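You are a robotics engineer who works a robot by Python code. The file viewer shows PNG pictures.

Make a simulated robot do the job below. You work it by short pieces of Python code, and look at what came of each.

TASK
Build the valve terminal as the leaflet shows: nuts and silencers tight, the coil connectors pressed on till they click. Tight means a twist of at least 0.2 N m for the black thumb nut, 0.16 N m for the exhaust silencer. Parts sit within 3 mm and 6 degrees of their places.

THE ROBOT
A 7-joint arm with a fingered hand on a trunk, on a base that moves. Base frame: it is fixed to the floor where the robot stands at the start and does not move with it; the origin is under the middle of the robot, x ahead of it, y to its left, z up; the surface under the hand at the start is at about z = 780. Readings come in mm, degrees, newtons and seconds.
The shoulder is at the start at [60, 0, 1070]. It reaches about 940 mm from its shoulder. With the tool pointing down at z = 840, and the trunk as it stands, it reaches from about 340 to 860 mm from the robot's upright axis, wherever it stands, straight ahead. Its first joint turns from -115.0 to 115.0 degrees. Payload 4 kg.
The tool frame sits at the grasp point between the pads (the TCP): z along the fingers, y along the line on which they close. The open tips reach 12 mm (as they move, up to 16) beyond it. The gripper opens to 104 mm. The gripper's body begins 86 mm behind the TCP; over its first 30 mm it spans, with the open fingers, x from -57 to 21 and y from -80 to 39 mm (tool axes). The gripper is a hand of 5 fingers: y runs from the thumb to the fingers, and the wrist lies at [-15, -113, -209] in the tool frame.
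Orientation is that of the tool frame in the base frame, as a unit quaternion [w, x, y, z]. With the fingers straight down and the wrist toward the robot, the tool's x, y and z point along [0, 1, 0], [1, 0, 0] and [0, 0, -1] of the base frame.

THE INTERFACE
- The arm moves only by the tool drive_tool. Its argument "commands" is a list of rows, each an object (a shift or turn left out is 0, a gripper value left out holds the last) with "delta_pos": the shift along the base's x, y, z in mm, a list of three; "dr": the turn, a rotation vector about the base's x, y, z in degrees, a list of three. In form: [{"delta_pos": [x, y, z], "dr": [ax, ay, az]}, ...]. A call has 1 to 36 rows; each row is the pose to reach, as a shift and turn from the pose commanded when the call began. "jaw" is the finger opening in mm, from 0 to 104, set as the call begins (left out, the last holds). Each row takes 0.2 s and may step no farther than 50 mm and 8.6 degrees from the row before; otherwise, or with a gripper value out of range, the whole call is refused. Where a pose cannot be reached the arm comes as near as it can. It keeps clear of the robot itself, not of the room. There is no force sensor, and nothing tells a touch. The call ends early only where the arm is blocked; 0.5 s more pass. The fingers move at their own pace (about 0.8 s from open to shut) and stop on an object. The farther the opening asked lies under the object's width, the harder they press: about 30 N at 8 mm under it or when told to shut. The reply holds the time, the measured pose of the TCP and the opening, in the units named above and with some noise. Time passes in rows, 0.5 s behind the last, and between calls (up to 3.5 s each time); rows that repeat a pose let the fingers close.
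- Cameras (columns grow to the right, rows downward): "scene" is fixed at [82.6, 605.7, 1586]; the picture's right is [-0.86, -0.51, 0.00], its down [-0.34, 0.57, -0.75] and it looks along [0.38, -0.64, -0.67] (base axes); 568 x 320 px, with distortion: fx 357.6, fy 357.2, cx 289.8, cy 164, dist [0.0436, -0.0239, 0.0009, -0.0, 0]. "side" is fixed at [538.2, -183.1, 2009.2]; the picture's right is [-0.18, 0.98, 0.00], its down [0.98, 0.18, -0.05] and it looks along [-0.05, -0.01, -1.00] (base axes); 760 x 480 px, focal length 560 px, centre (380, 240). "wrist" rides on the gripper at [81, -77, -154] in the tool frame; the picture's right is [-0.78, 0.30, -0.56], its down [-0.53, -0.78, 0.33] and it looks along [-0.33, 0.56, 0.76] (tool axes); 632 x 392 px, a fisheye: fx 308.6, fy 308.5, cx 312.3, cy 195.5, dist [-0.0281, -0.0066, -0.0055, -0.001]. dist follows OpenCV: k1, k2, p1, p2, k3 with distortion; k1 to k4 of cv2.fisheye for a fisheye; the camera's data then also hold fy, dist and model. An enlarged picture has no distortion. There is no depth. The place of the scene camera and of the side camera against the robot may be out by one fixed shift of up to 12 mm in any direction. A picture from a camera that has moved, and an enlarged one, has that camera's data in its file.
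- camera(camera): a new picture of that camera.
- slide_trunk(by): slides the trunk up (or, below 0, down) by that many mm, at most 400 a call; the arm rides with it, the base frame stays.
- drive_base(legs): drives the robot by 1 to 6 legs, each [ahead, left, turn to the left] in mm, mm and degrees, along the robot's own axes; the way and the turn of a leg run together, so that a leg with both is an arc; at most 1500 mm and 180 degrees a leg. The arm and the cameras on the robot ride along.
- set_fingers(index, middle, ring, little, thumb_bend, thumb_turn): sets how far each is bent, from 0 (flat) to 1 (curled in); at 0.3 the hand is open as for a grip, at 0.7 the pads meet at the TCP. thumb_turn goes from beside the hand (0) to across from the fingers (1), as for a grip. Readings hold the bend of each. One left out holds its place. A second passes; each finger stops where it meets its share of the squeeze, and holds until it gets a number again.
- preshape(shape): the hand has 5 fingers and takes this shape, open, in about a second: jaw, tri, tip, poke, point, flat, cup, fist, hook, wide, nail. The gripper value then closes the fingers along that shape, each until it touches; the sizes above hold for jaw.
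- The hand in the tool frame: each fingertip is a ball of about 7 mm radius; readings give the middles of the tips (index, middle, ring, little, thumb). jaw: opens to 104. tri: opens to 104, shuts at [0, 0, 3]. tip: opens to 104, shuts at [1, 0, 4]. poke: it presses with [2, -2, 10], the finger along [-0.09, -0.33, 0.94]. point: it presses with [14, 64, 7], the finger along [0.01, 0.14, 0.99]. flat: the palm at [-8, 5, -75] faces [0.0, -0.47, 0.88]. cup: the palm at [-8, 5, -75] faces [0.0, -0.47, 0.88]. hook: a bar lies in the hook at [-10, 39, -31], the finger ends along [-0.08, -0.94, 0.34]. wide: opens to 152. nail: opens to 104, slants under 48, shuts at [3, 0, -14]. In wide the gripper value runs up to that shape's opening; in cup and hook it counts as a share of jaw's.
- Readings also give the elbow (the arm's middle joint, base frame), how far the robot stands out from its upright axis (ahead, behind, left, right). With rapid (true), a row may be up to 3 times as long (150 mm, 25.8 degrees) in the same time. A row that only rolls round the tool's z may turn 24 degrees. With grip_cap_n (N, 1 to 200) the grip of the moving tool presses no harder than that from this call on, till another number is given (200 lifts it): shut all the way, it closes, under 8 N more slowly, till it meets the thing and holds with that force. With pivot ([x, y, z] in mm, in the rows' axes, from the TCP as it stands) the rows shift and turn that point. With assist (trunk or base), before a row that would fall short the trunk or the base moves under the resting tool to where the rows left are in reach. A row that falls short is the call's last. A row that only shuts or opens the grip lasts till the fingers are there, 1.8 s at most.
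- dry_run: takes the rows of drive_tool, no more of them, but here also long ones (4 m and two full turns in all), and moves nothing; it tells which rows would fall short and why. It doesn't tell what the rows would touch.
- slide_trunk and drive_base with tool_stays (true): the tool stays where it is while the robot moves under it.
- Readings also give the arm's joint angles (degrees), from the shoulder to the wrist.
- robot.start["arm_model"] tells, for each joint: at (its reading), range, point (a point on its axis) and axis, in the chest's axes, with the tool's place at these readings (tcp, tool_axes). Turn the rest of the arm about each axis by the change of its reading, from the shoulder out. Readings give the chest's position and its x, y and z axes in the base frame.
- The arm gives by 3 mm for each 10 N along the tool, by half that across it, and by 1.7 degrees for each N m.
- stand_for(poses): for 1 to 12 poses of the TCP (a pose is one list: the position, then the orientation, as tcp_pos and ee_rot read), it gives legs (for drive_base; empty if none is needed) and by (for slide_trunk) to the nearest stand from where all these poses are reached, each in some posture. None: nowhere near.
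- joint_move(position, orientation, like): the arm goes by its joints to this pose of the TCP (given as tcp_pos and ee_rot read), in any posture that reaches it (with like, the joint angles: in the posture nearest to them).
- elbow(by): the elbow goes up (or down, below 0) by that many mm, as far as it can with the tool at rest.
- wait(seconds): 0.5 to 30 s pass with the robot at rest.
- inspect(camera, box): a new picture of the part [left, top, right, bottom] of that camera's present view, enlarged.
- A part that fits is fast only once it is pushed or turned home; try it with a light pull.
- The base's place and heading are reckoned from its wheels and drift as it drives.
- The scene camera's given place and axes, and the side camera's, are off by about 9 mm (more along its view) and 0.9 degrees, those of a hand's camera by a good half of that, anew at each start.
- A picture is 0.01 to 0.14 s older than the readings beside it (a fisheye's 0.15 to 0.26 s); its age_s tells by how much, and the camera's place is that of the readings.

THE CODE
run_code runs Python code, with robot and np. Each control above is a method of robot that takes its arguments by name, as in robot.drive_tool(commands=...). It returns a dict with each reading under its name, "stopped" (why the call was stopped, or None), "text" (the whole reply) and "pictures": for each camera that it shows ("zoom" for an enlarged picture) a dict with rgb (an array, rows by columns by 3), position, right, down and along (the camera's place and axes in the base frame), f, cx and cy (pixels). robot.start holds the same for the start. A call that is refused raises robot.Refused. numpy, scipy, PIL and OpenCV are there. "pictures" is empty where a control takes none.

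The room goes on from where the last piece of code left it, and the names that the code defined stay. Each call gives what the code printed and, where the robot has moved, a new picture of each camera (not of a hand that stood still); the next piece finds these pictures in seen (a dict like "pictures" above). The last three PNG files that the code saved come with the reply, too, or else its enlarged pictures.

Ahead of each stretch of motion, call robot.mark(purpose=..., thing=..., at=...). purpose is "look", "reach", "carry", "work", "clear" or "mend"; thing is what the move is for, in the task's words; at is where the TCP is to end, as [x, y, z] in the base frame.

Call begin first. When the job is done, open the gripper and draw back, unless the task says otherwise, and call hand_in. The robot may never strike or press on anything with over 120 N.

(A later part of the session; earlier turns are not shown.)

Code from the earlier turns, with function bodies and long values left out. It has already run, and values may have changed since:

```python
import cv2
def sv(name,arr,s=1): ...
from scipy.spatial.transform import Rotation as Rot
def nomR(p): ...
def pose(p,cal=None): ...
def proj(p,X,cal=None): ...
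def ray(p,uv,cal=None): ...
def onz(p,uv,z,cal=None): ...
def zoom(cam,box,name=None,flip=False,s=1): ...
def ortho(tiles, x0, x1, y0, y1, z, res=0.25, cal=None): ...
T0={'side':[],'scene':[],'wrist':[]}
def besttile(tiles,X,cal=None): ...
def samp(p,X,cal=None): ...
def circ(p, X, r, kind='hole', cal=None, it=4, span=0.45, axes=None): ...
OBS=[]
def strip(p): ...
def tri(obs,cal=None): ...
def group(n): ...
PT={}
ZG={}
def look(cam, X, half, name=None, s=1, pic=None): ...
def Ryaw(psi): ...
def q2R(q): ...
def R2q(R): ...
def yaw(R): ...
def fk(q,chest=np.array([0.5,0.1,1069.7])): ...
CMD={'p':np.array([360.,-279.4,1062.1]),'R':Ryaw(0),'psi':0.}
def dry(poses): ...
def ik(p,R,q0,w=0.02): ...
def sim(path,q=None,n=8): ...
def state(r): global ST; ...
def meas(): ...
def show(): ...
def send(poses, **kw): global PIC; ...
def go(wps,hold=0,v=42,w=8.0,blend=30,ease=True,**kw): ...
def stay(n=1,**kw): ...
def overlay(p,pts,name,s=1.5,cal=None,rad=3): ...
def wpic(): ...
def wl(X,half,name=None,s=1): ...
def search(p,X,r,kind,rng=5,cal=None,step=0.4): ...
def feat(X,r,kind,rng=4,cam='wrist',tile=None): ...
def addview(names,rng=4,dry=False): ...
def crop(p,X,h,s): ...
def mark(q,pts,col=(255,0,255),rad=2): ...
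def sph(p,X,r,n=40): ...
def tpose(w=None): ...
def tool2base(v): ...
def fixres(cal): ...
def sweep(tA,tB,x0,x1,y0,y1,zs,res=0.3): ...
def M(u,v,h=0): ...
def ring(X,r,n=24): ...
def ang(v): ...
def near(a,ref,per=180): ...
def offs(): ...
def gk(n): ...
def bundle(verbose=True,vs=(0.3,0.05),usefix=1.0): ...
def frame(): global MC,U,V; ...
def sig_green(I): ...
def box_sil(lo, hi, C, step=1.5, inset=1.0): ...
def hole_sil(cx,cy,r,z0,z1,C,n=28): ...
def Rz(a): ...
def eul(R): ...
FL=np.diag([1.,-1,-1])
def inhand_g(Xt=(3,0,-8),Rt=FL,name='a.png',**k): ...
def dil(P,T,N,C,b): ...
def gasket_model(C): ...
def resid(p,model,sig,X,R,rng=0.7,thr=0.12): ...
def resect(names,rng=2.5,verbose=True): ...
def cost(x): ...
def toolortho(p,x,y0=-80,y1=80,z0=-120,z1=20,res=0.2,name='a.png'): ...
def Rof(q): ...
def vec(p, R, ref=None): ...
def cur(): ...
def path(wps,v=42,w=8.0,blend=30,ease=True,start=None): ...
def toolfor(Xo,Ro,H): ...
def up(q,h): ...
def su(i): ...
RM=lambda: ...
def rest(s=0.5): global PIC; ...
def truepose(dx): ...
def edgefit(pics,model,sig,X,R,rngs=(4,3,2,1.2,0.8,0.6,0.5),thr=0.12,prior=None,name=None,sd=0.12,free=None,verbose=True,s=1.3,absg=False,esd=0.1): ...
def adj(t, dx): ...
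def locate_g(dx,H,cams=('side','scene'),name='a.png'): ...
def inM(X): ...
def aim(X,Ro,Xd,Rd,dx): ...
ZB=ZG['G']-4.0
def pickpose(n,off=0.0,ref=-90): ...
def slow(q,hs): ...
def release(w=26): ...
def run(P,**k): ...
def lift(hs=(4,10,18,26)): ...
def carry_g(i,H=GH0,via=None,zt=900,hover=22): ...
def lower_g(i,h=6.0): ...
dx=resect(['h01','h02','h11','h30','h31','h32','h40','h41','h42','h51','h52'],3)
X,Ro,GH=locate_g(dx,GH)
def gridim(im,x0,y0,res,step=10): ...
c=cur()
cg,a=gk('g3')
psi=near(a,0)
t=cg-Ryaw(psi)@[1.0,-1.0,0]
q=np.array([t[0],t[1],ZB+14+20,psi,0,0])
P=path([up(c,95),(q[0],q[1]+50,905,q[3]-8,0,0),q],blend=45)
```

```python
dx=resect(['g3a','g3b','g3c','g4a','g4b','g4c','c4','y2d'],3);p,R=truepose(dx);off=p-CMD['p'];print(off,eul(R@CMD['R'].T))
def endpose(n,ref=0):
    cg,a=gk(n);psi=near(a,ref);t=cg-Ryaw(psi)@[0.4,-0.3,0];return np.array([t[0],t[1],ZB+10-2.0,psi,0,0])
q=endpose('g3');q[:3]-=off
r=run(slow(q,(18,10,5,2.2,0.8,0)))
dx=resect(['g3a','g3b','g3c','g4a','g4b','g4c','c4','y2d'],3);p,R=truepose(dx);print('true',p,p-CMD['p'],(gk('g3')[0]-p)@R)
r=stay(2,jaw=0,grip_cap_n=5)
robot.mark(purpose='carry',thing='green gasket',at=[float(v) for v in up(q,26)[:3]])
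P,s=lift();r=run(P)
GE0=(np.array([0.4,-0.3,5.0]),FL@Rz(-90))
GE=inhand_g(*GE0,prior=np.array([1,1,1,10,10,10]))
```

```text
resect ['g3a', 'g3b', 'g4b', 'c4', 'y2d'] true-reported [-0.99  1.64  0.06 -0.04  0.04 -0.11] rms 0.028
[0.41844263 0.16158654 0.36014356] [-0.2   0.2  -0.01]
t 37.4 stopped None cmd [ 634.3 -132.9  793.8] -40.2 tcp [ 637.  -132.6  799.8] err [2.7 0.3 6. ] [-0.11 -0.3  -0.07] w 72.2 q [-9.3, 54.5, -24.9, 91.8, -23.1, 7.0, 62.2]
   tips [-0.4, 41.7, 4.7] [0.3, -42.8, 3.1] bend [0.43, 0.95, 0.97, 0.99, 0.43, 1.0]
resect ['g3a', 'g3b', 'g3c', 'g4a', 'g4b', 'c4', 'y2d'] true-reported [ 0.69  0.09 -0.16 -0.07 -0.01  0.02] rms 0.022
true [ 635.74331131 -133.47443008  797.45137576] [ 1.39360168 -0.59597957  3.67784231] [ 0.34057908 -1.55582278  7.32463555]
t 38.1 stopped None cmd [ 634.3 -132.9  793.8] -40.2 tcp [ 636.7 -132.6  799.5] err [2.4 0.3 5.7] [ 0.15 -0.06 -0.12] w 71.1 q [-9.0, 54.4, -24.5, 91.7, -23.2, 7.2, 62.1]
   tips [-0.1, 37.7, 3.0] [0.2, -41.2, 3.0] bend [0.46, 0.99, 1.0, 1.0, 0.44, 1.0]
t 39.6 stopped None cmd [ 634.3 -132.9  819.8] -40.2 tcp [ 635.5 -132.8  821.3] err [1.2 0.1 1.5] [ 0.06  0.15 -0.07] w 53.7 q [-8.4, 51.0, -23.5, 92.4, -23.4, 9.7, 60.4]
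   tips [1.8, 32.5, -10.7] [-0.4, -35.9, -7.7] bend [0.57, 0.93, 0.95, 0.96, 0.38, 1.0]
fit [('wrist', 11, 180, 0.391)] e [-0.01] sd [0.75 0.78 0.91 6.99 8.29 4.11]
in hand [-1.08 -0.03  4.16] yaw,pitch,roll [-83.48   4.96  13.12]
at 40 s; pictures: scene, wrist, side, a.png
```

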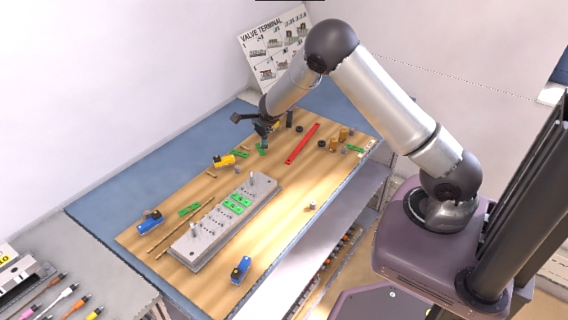

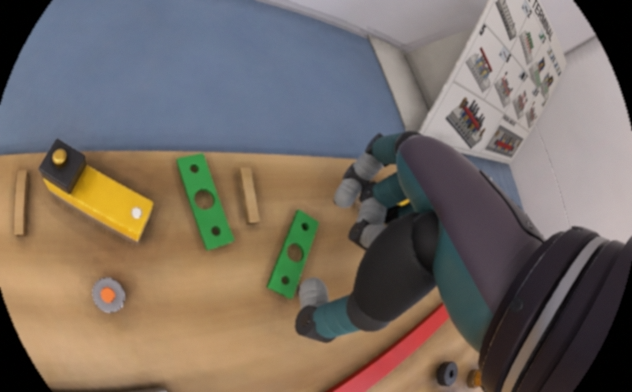

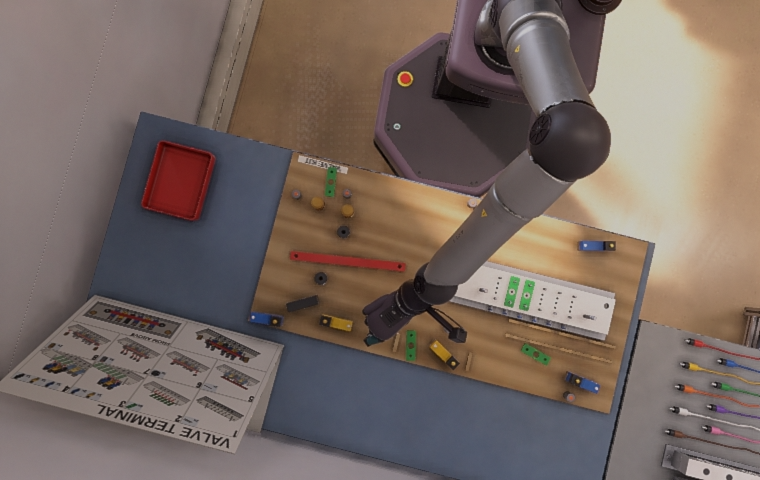

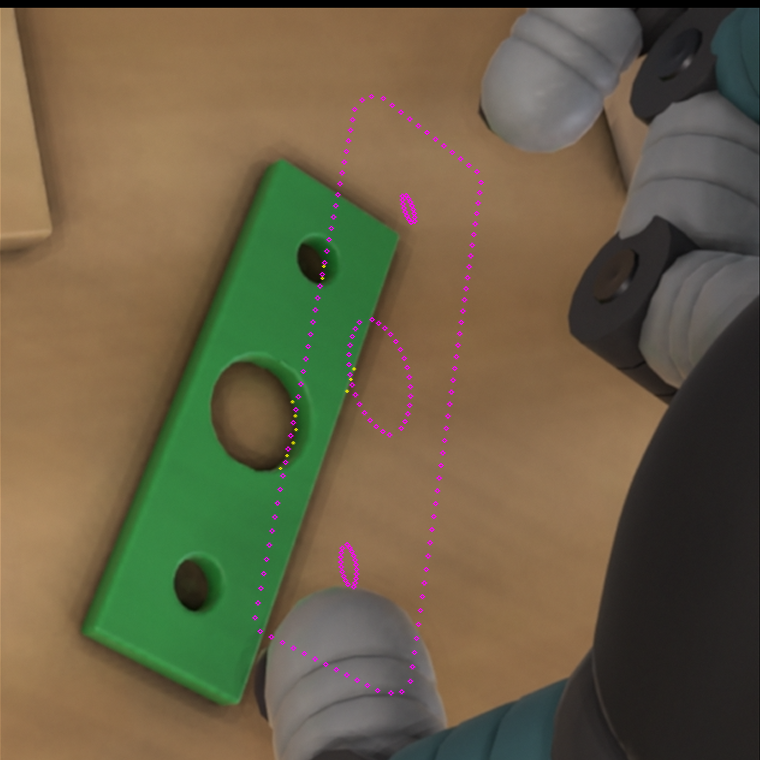

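```python
def shape(s):
    global PIC
    r=robot.preshape(shape=s);state(r);PIC={};show();print(ST['fingertips'])
robot.mark(purpose='mend',thing='green gasket',at=[635,-133,797])
shape('tip')
t=wl(gk('g3')[0],40);dx=resect(['g4a','g4b','g4c','c4','y2d'],3);t=adj(t,dx)
Xg,Rg=edgefit([t],gasket_model,sig_green,gk('g3')[0],Rz(gk('g3')[1]),free=[1,1,0,0,0,1]);print(Xg-gk('g3')[0],eul(Rg),gk('g3')[1]);print(truepose(dx)[0]-CMD['p'])
q=endpose('g3');q[:3]-=off;q[2]=ZB+11.3+4-off[2]
r=run(slow(q,(15,10,6,3,1,0)),jaw=72)
b=wl(tool2base([0,0,0]),55,'a.png',1.4)
```

```text
t 40.8 stopped None cmd [ 634.3 -132.9  819.8] -40.2 tcp [ 635.6 -132.9  821.4] err [ 1.3 -0.   1.6] [ 0.06  0.15 -0.07] w 96.4 q [-8.3, 51.0, -23.5, 92.4, -23.4, 9.7, 60.4]
   tips [-0.4, 57.8, 2.9] [1.9, -56.9, 2.3] bend [0.31, 0.93, 0.95, 0.96, 0.34, 0.98]
[[-0.4, 57.8, 2.9], [-9.7, -4.4, -47.3], [-25.0, -6.5, -54.5], [-35.5, -8.1, -61.9], [1.9, -56.9, 2.3]]
resect ['g4b', 'c4', 'y2d'] true-reported [-0.7   0.92 -1.14  0.01 -0.01  0.07] rms 0.01
fit [('wrist', 195, 195, 0.031)] e [0.06] sd [0.04 0.03 0.08]
[-0.49265544  0.08925049  0.        ] [-40.29   0.     0.  ] -40.234867243265505
[ 0.30762717 -0.41210839 -0.19002316]
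t 42.9 stopped None cmd [ 634.3 -132.9  801.1] -40.2 tcp [ 634.9 -132.2  802.5] err [0.6 0.7 1.4] [ 0.06  0.15 -0.07] w 71.3 q [-9.1, 53.7, -24.5, 92.2, -22.8, 7.6, 61.4]
   tips [0.1, 43.1, 4.9] [0.0, -44.6, 2.7] bend [0.42, 0.93, 0.95, 0.96, 0.43, 1.0]
at 43 s; pictures: scene, wrist, side, a.png
```

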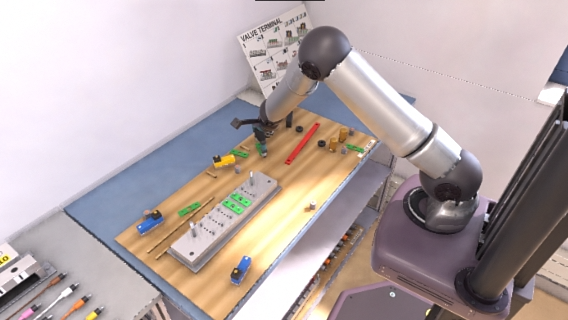

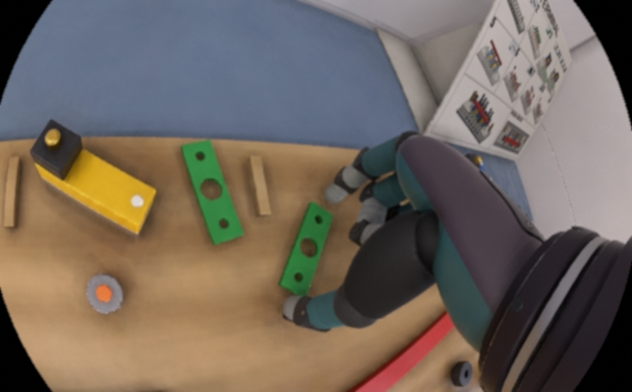

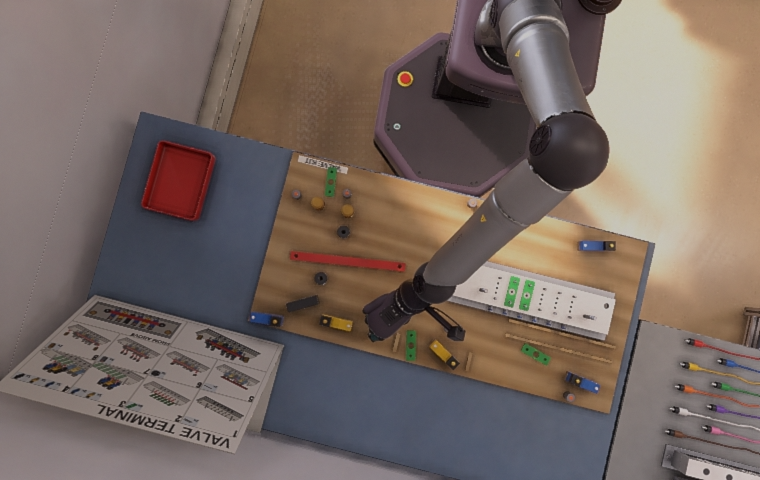

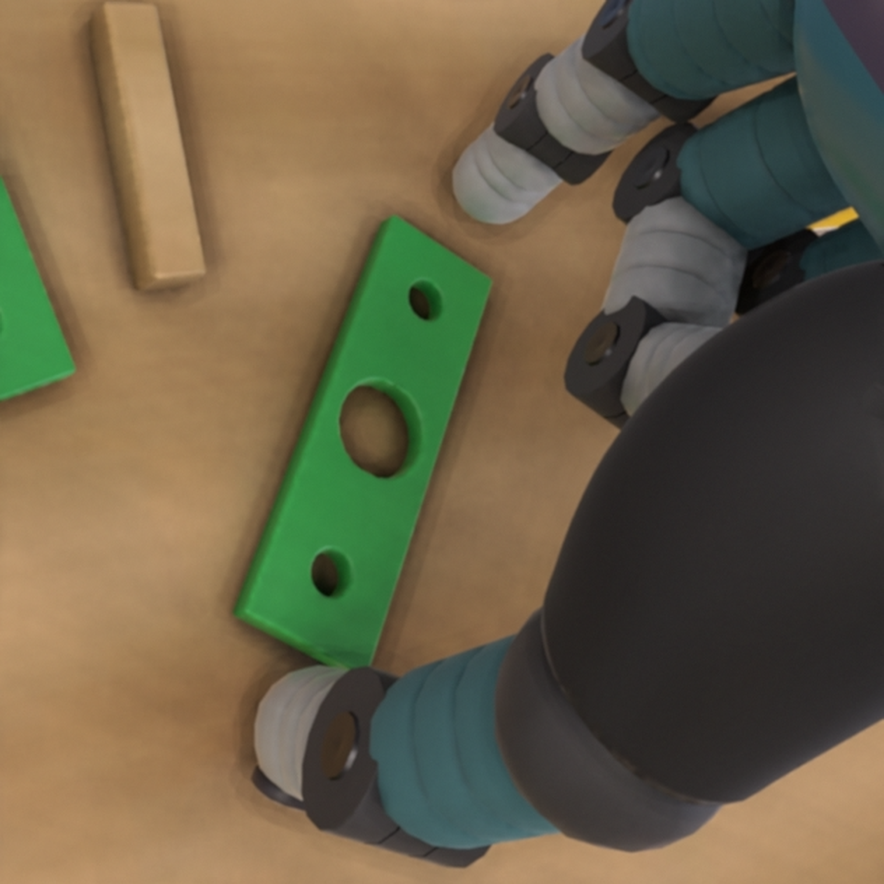

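```python
q=cur();q[2]-=4.2
r=run(slow(q,(1.5,0)))
r=stay(4,jaw=0,grip_cap_n=6)
dx=resect(['g4a','g4b','g4c','c4','y2d'],3);print(truepose(dx)[0]-CMD['p'])
GE=inhand_g(np.array([0.4,-1,7.3]),GE0[1],prior=np.array([1,1,1,10,10,10]))
```

```text
t 44.2 stopped None cmd [ 634.3 -132.9  796.9] -40.2 tcp [ 635.  -131.1  798.4] err [0.7 1.8 1.5] [-0.15  0.06 -0.07] w 71.3 q [-9.5, 54.3, -25.1, 92.2, -22.6, 7.0, 61.8]
   tips [0.1, 43.1, 4.9] [0.0, -44.6, 2.7] bend [0.42, 0.93, 0.95, 0.96, 0.43, 1.0]
t 45.9 stopped None cmd [ 634.3 -132.9  796.9] -40.2 tcp [ 633.8 -131.8  800.2] err [-0.5  1.1  3.3] [-0.21 -0.1  -0.07] w 54.8 q [-9.5, 54.3, -25.1, 92.2, -22.6, 6.9, 61.7]
   tips [-0.1, 35.3, 4.0] [-0.1, -35.7, 3.4] bend [0.48, 0.97, 0.99, 1.0, 0.49, 1.0]
resect ['g4b', 'c4', 'y2d'] true-reported [-0.89  1.15 -0.76  0.01  0.01  0.01] rms 0.009
[-0.23362589 -0.17723662  1.6215987 ]
fit [('wrist', 173, 194, 0.039)] e [0.06] sd [0.06 0.47 0.7  0.66 0.38 0.26]
in hand [ 1.03 -0.25  7.78] yaw,pitch,roll [-90.     0.19   0.55]
at 46 s; pictures: scene, wrist, side, a.png
```

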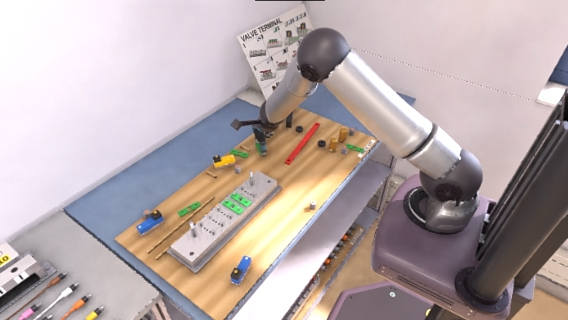

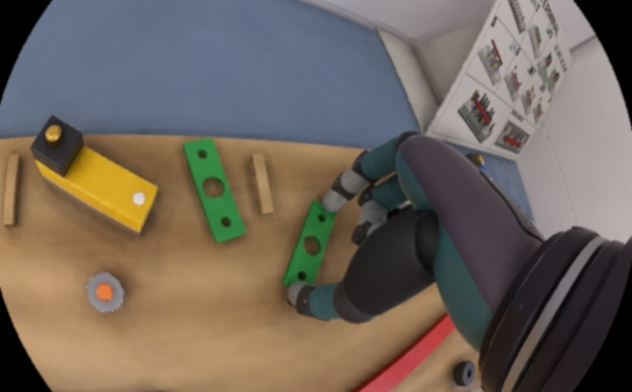

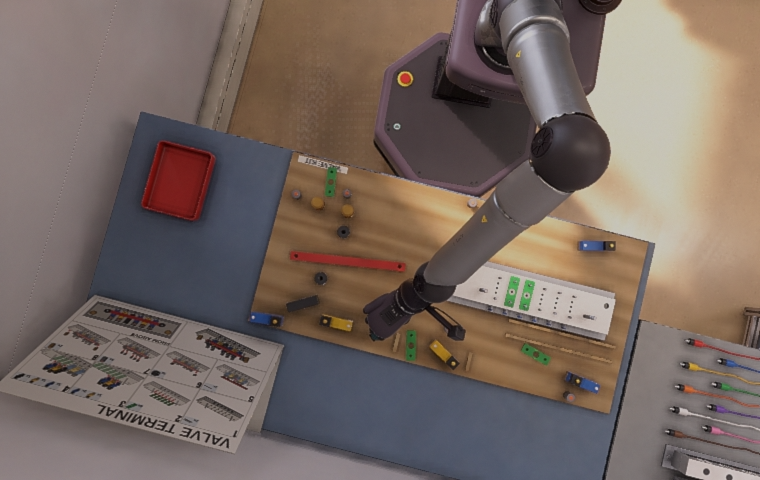

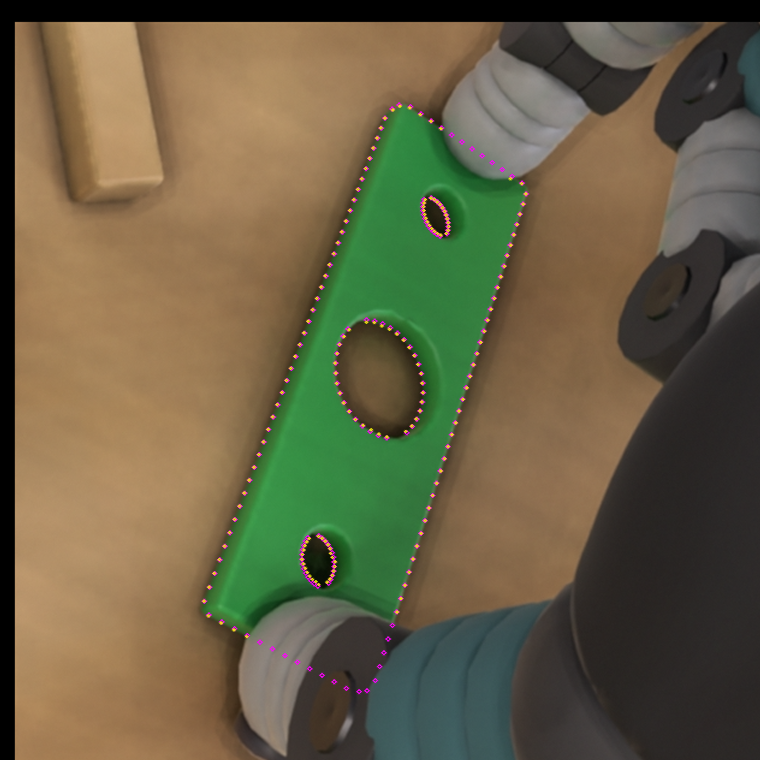

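```python
r=stay(1,jaw=68)
r=stay(3,jaw=60,grip_cap_n=8)
dx=resect(['g4a','g4b','g4c','c4','y2d'],3);print(truepose(dx)[0]-CMD['p'])
GE=inhand_g(np.array([0.4,-1,7.3]),GE0[1],prior=np.array([1,1,1,10,10,10]))
```

```text
t 47.2 stopped None cmd [ 634.3 -132.9  796.9] -40.2 tcp [ 635.  -132.3  799.4] err [0.7 0.6 2.5] [-0.26 -0.25 -0.12] w 67.7 q [-9.8, 54.5, -25.4, 92.2, -22.5, 6.7, 62.0]
   tips [-0.2, 41.3, 4.0] [-0.3, -42.9, 3.9] bend [0.43, 0.93, 0.95, 0.96, 0.43, 1.0]
t 48.6 stopped None cmd [ 634.3 -132.9  796.9] -40.2 tcp [ 635.2 -132.4  799.9] err [0.9 0.5 3. ] [-0.26 -0.25 -0.12] w 57.6 q [-9.6, 54.4, -25.2, 92.1, -22.6, 6.8, 61.8]
   tips [0.7, 36.7, 3.7] [-0.1, -37.4, 3.0] bend [0.47, 0.95, 0.97, 0.98, 0.48, 1.0]
resect ['g4b', 'c4', 'y2d'] true-reported [-0.67  1.16 -0.84  0.01  0.02 -0.02] rms 0.01
[0.51906564 0.05978858 1.20744938]
fit [('wrist', 177, 194, 0.034)] e [0.06] sd [0.06 0.45 0.67 0.62 0.36 0.25]
in hand [ 0.29 -0.61  7.48] yaw,pitch,roll [-90.07   0.34   0.54]
at 49 s; pictures: scene, wrist, side, a.png
```

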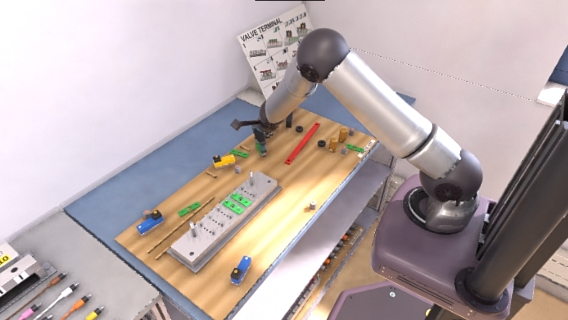

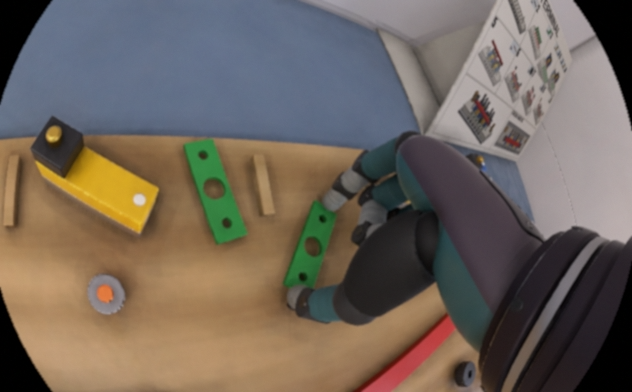

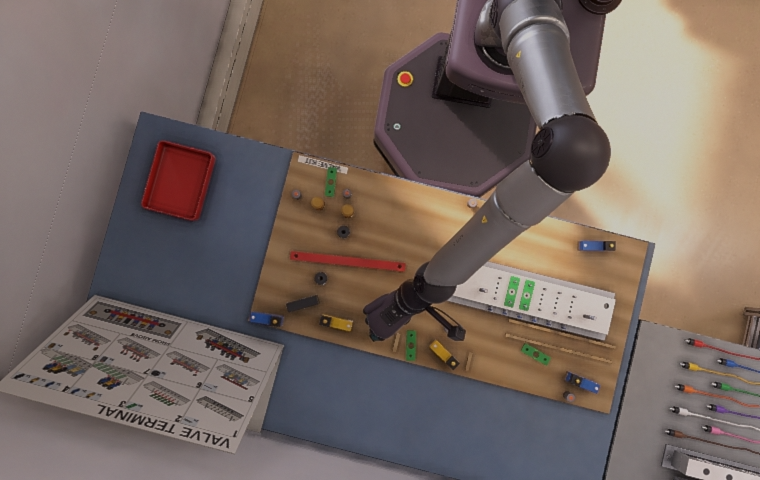

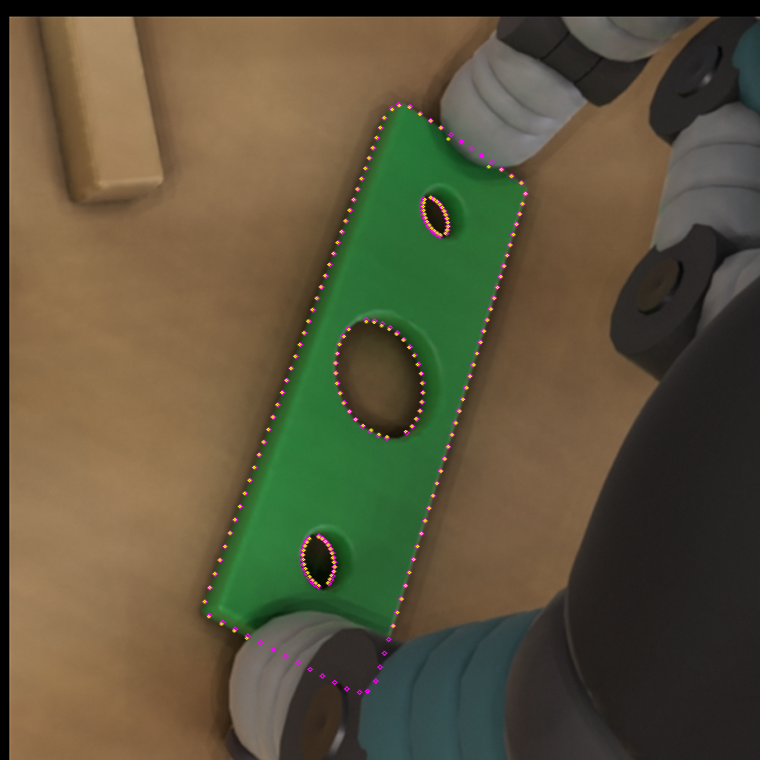

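```python
robot.mark(purpose='carry',thing='green gasket',at=[635,-133,815])
P,s=lift((3,8,14,18));r=run(P)
GE=inhand_g(*GE,prior=np.array([1,1,1.5,10,10,10]))
```

```text
t 50.0 stopped None cmd [ 634.3 -132.9  814.9] -40.2 tcp [ 634.4 -131.9  815.6] err [0.1 1.  0.7] [-0.15  0.06 -0.12] w 59.4 q [-8.9, 51.8, -24.2, 92.5, -22.8, 8.8, 60.5]
   tips [-0.3, 37.0, 4.0] [0.6, -37.4, 3.7] bend [0.47, 0.93, 0.95, 0.96, 0.47, 1.0]
fit [('wrist', 23, 192, 0.12)] e [0.02] sd [0.34 0.75 1.03 5.18 4.53 1.49]
in hand [-0.13  0.    6.03] yaw,pitch,roll [-80.22  -3.03   3.88]
at 50 s; pictures: scene, wrist, side, a.png
```

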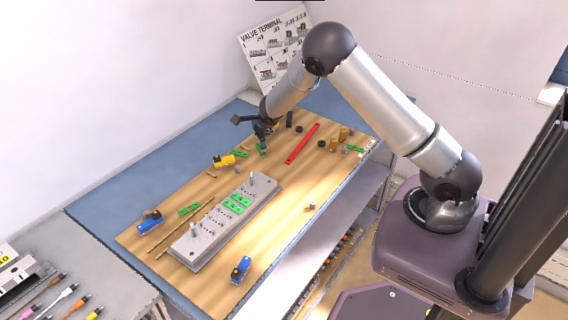

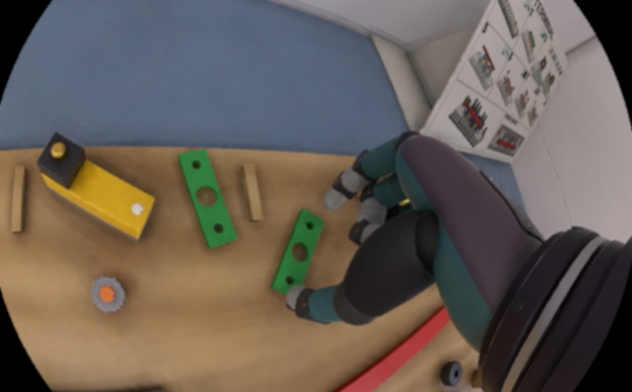

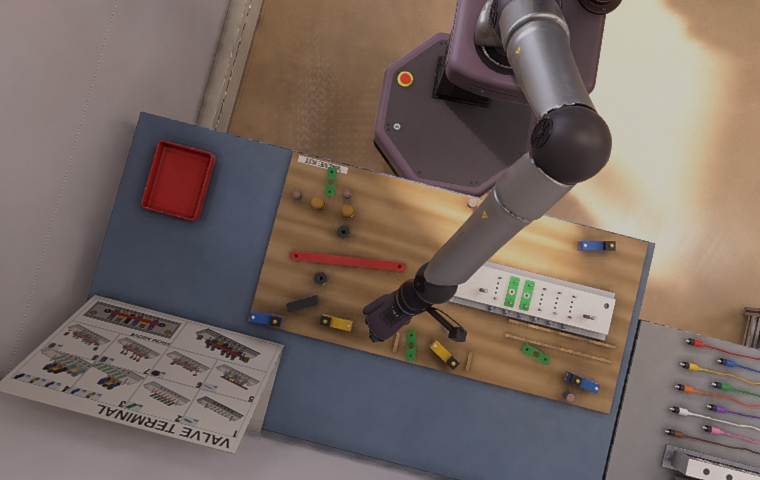

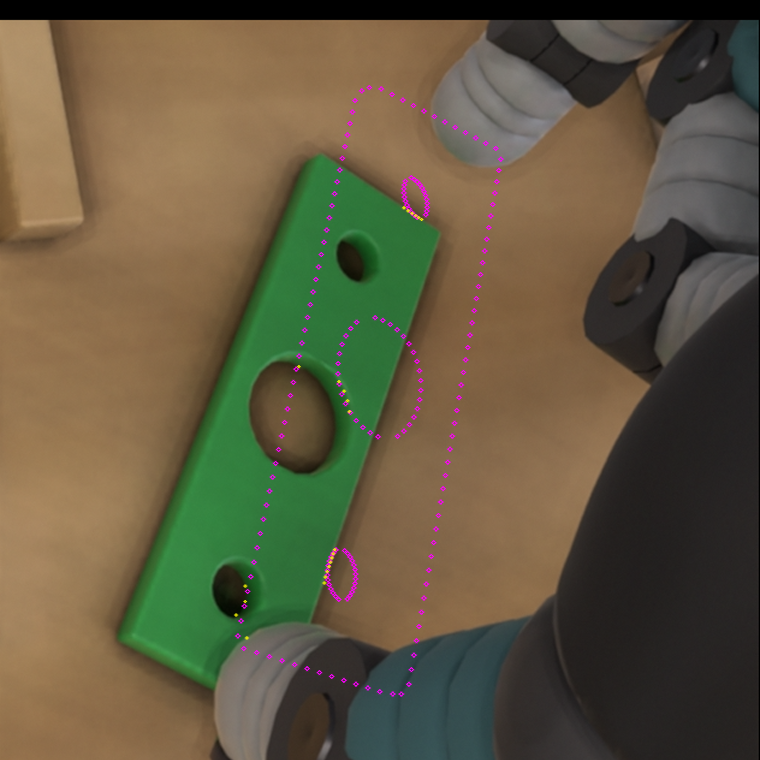

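```python
def setg(n,X,R):
    PT[n+'c']=np.array(X);PT[n+'a']=X-22*R[:,0];PT[n+'b']=X+22*R[:,0]
def refit_g(n,X=None,a=None,cams=('side','scene'),dx=None,name='b.png',rngs=(4,3,2,1.2,0.8,0.6)):
    if X is None: X,a=gk(n)
    ps=[look(c,X,48) for c in cams]+([adj(wl(X-dx[:3],40),dx)] if dx is not None else [])
    Xg,Rg=edgefit(ps,gasket_model,sig_green,[X[0],X[1],ZG['G']],Rz(a),free=[1,1,0,0,0,1],name=name,rngs=rngs);setg(n,Xg,Rg);print(n,Xg.round(2),eul(Rg));return Xg,Rg
OFF=np.array([0.2,-0.2,0.])
q=endpose('g4');q[2]=ZB+12.2;q[:3]-=OFF;c=cur()
robot.mark(purpose='reach',thing='green gasket',at=[float(v) for v in q[:3]])
r=run(path([up(c,8),up(q,26),up(q,3)],v=30,blend=15)+slow(q,(1,0)),jaw=73)
r=stay(2,jaw=59,grip_cap_n=8)
b=wl(tool2base([0,0,0]),55,'a.png',1.2)
```

```text
t 53.6 stopped None cmd [681.1 -75.2 798.3] 8.2 tcp [682.  -75.1 799. ] err [0.9 0.1 0.7] [ 0.    0.   -0.01] w 73.4 q [31.0, 59.2, 29.5, 83.4, -46.2, 9.8, 12.9]
   tips [0.3, 43.4, 4.3] [0.6, -44.8, 3.0] bend [0.41, 0.93, 0.95, 0.96, 0.42, 1.0]
t 55.3 stopped None cmd [681.1 -75.2 798.3] 8.2 tcp [681.6 -72.5 801.4] err [0.5 2.7 3.1] [ 0.01 -0.16 -0.01] w 56.5 q [31.0, 59.1, 29.7, 83.2, -46.1, 10.1, 12.9]
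   tips [0.2, 35.7, 4.9] [-0.6, -35.9, 3.0] bend [0.47, 0.93, 0.96, 0.97, 0.49, 1.0]
at 56 s; pictures: scene, wrist, side, a.png
```

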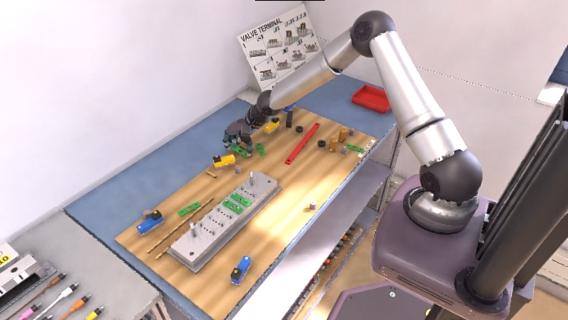

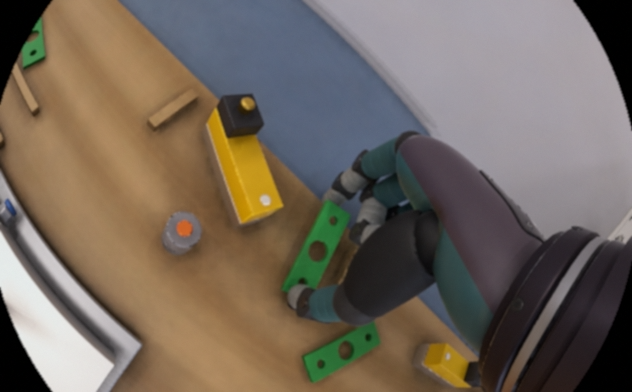

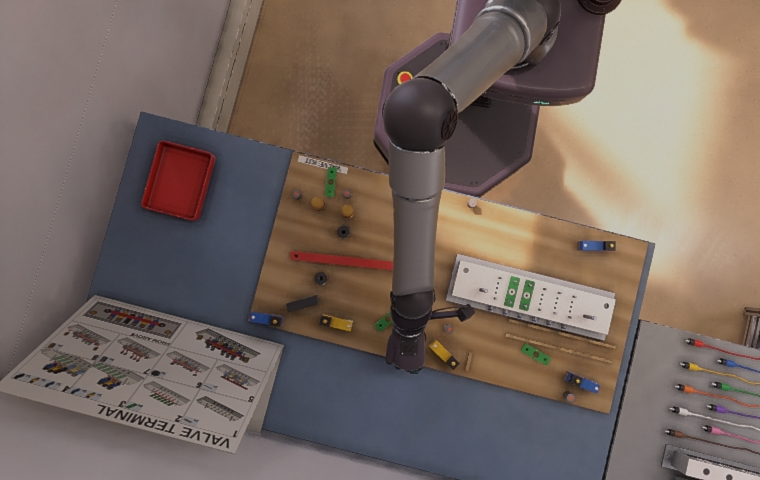

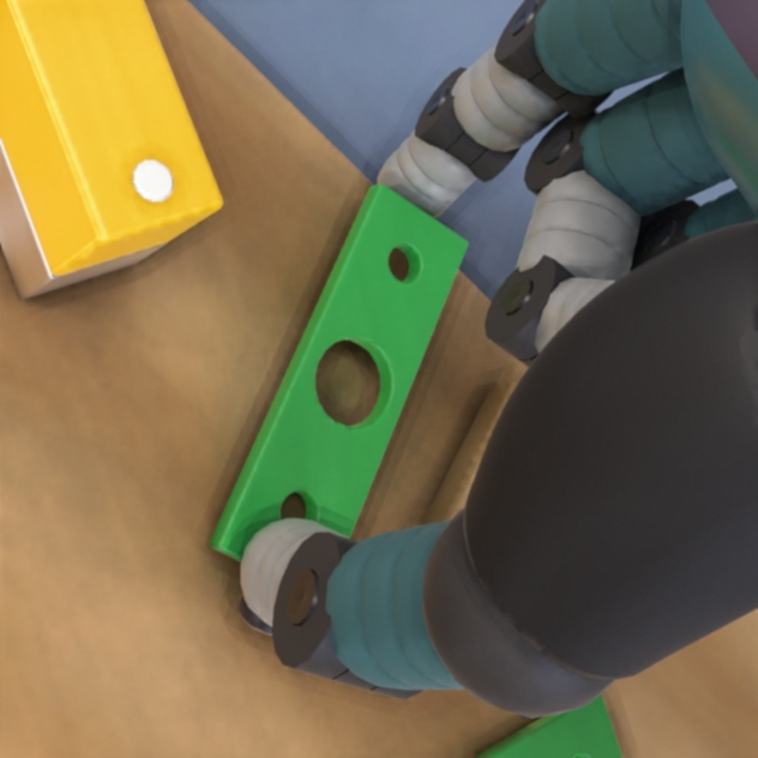

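```python
dx=resect(['g3a','g3b','g3c','c4','y2d','y1d'],3);p,R=truepose(dx);print(p-CMD['p'])
X=gk('g4')[0]+[0,0,3];Ro=Rz(8.2)@Rot.from_euler('y',-6,degrees=True).as_matrix()
ps=[adj(wl(X-dx[:3],45),dx),look('scene',X,55,'b.png',2)]
X,Ro=edgefit(ps,gasket_model,sig_green,X,Ro,name='a.png',rngs=(6,5,4,3,2,1.2,0.8,0.6));print(X,eul(Ro),(X-p)@R)
```

```text
resect ['g3a', 'g3b', 'g3c', 'c4', 'y2d', 'y1d'] true-reported [ 0.91 -0.41  0.32 -0.13 -0.48  0.35] rms 0.379
[1.33183326 0.60875334 0.74323675]
fit [('wrist', 74, 112, 0.026), ('scene', 77, 112, 0.075)] e [0.02 0.02] sd [0.31 0.21 0.35 0.39 0.53 0.41]
[674.41133152 -71.52130179 802.58623987] [ 14.11 -36.22  49.01] [ 4.22726551 -7.46754812 -3.59991512]
at 56 s; pictures: b.png, a.png
```

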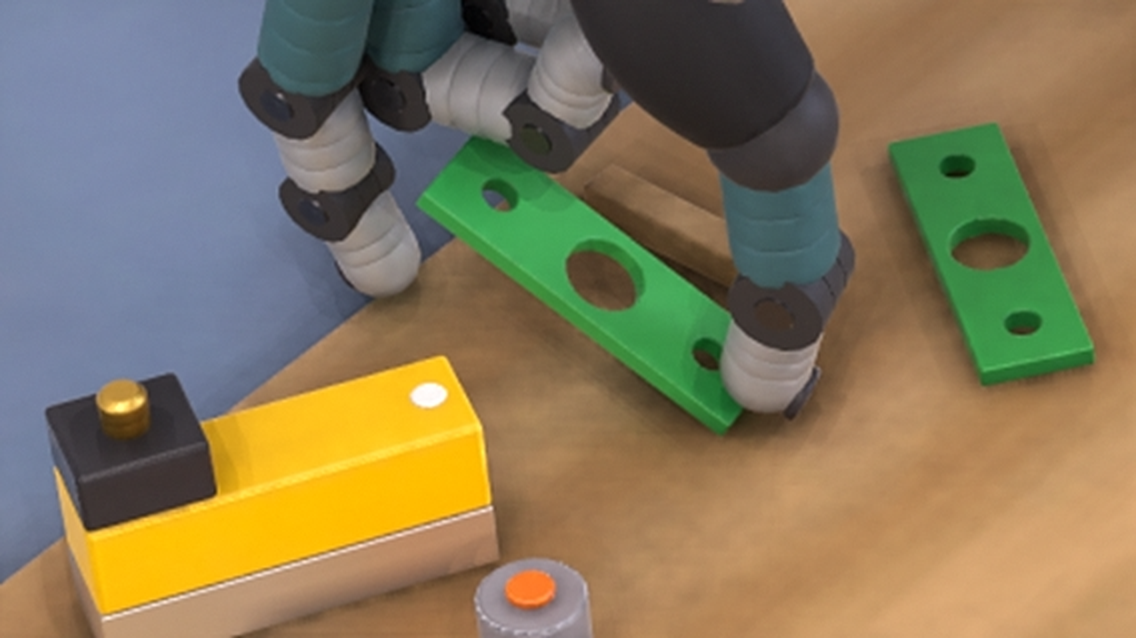

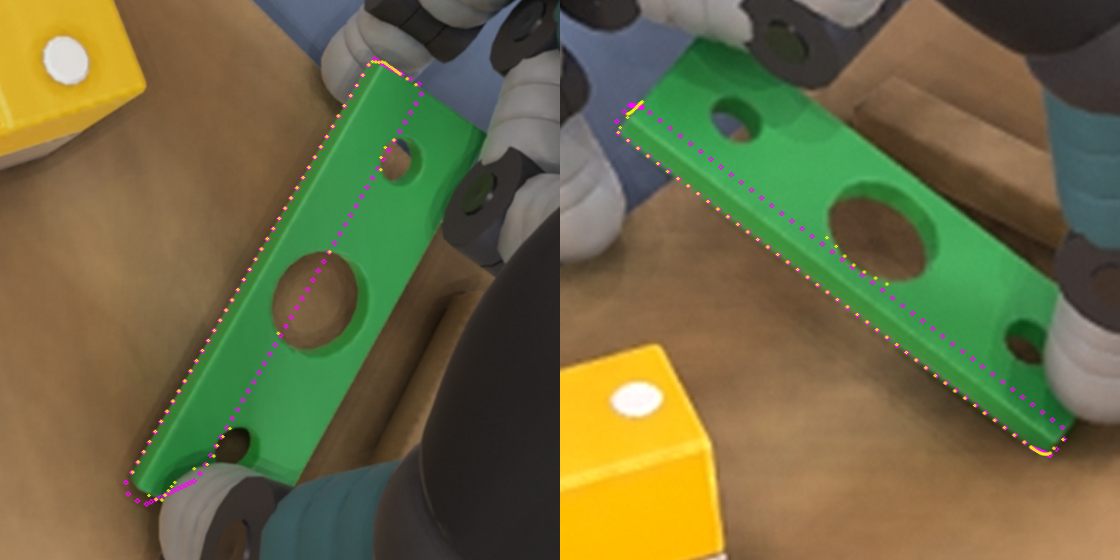

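```python
robot.mark(purpose='mend',thing='green gasket',at=[681,-75,798])
r=stay(3,jaw=74)
c_=look('scene',gk('g4')[0],55,'a.png',2)
b=wl(tool2base([0,0,0]),55,'b.png',1.2)
```

```text
t 56.7 stopped None cmd [681.1 -75.2 798.3] 8.2 tcp [680.6 -73.2 799.7] err [-0.5  2.   1.4] [ 0.    0.   -0.01] w 75.8 q [30.9, 59.1, 29.5, 83.4, -46.1, 10.0, 13.0]
   tips [0.5, 44.9, 3.6] [-0.3, -44.8, 2.7] bend [0.41, 0.93, 0.95, 0.96, 0.4, 0.99]
at 57 s; pictures: scene, wrist, side, a.png, b.png
```

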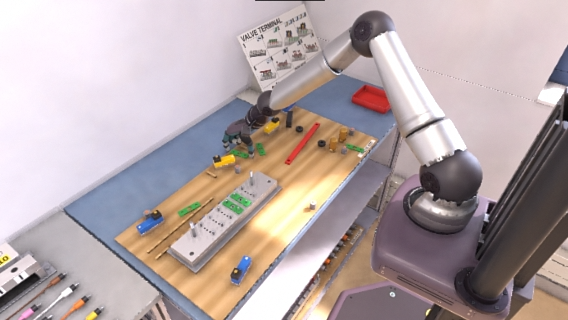

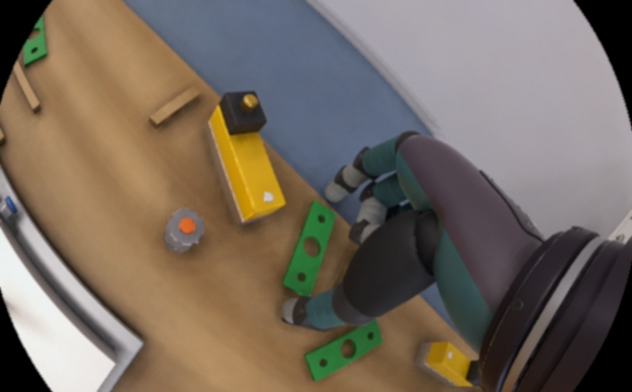

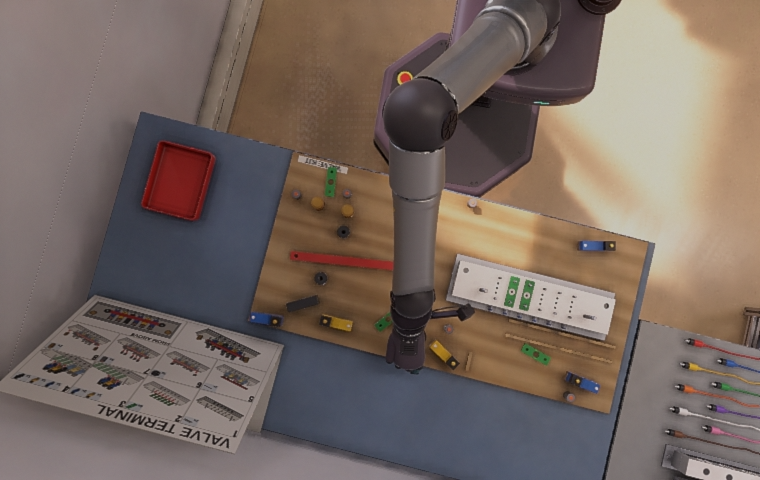

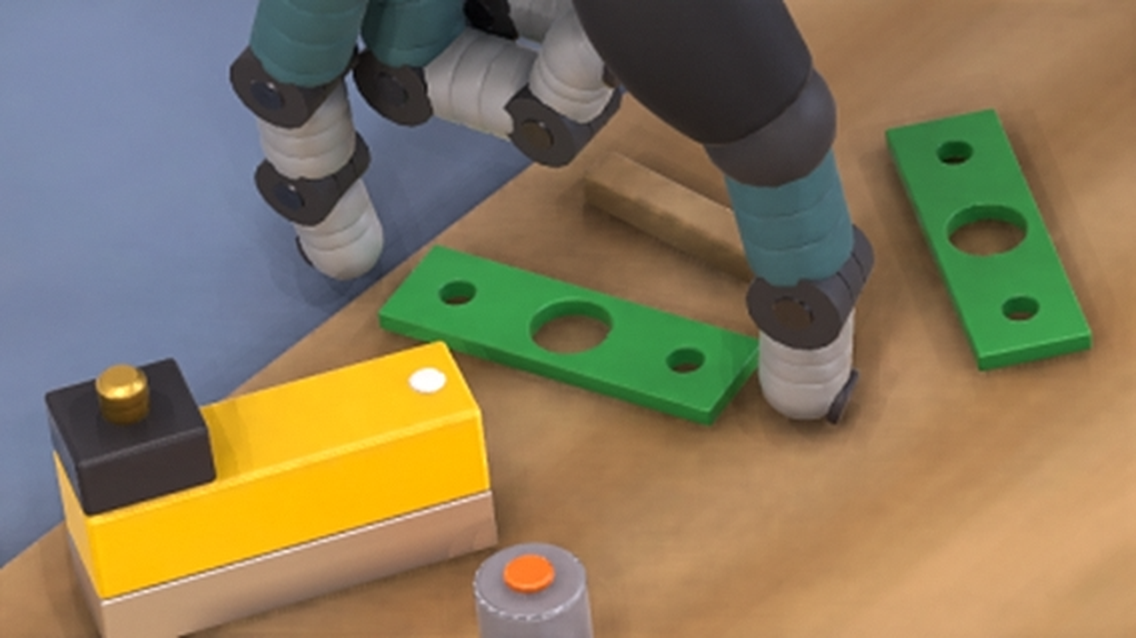

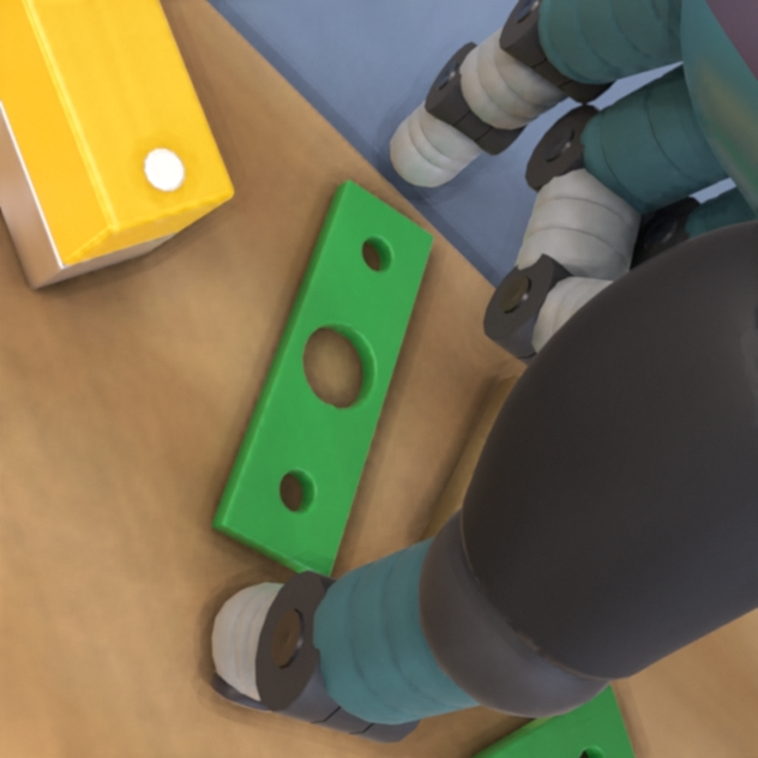

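```python
dx=resect(['g3a','g3b','g3c','c4','y2d','y1d'],3);OFF=truepose(dx)[0]-CMD['p'];print(OFF)
Xg,Rg=refit_g('g4',cams=('scene',),dx=dx,name=None)
def ballpose(X,psi,ball=(0.3,44.2,4.0),tilt=3.0):
    R=Ryaw(psi)@Rot.from_euler('x',tilt,degrees=True).as_matrix()
    return vec(np.array(X)-R@np.array(ball),R)
A=ballpose([Xg[0],Xg[1],ZB+7.8],8.2);A[:3]-=OFF
print('thumb z',(A[:3]+Rof(A)@[0,-44.8,2.7])[2]-ZB)
B=ballpose([611,-77,ZB+7.8],8.2);B[:3]-=OFF
c=cur();robot.mark(purpose='reach',thing='green gasket',at=[float(v) for v in A[:3]])
P=path([up(c,14),up(A,12),A],v=18,blend=8)
r=run(P)
b=wl(tool2base([0,20,0]),45,'a.png',1.2)
```

```text
resect ['g3a', 'g3b', 'g3c', 'c4', 'y2d', 'y1d'] true-reported [ 0.32 -0.66 -0.49 -0.1  -0.38  0.38] rms 0.389
[ 0.25912713  0.75573034 -0.67254878]
fit [('scene', 177, 180, 0.168), ('wrist', 191, 194, 0.039)] e [-0.02  0.03] sd [0.04 0.03 0.08]
g4 [680.03 -73.56 790.13] [8.46 0.   0.  ]
thumb z 14.428667277899422
t 58.7 stopped None cmd [636.3 -80.9 800.9] 8.2 tcp [635.6 -78.7 802.7] err [-0.7  2.2  1.8] [-0.03  0.   -0.09] w 75.7 q [33.2, 54.6, 28.8, 91.2, -45.3, 9.6, 12.9]
   tips [0.5, 44.9, 3.6] [-0.3, -44.8, 2.7] bend [0.41, 0.93, 0.95, 0.96, 0.4, 0.99]
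at 59 s; pictures: scene, wrist, side, a.png
```

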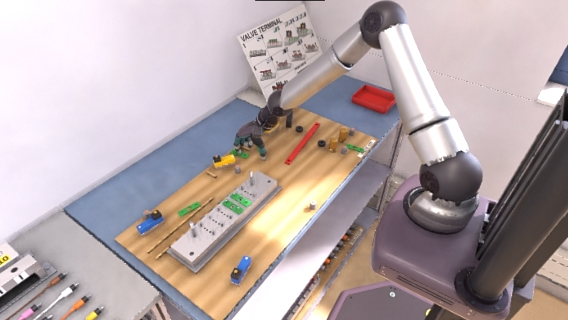

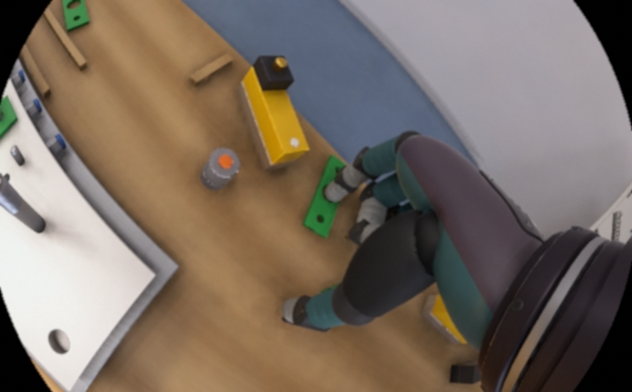

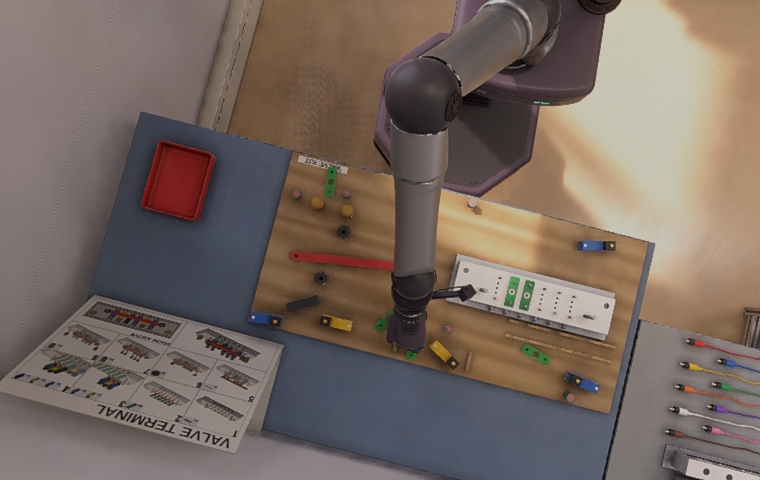

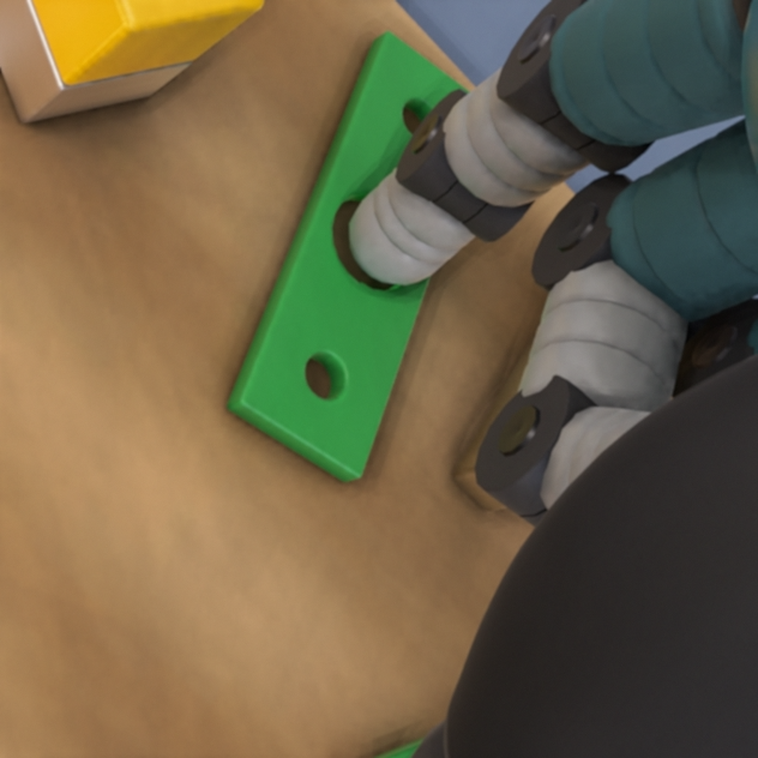

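```python
robot.mark(purpose='work',thing='green gasket',at=[float(v) for v in B[:3]])
r=run(path([B],v=16))
setg('g4',np.array([613,-77,ZG['G']]),Rz(8.4))
b=wl(tool2base([0,30,0]),50,'a.png',1.2)
```

```text
t 60.9 stopped None cmd [567.3 -84.3 800.9] 8.2 tcp [568.2 -83.6 802.7] err [0.9 0.7 1.8] [-0.03  0.   -0.09] w 75.9 q [32.9, 46.9, 22.1, 105.3, -44.5, -0.5, 14.6]
   tips [0.5, 44.9, 3.6] [-0.3, -44.8, 2.7] bend [0.41, 0.93, 0.95, 0.96, 0.4, 0.99]
at 61 s; pictures: scene, wrist, side, a.png
```

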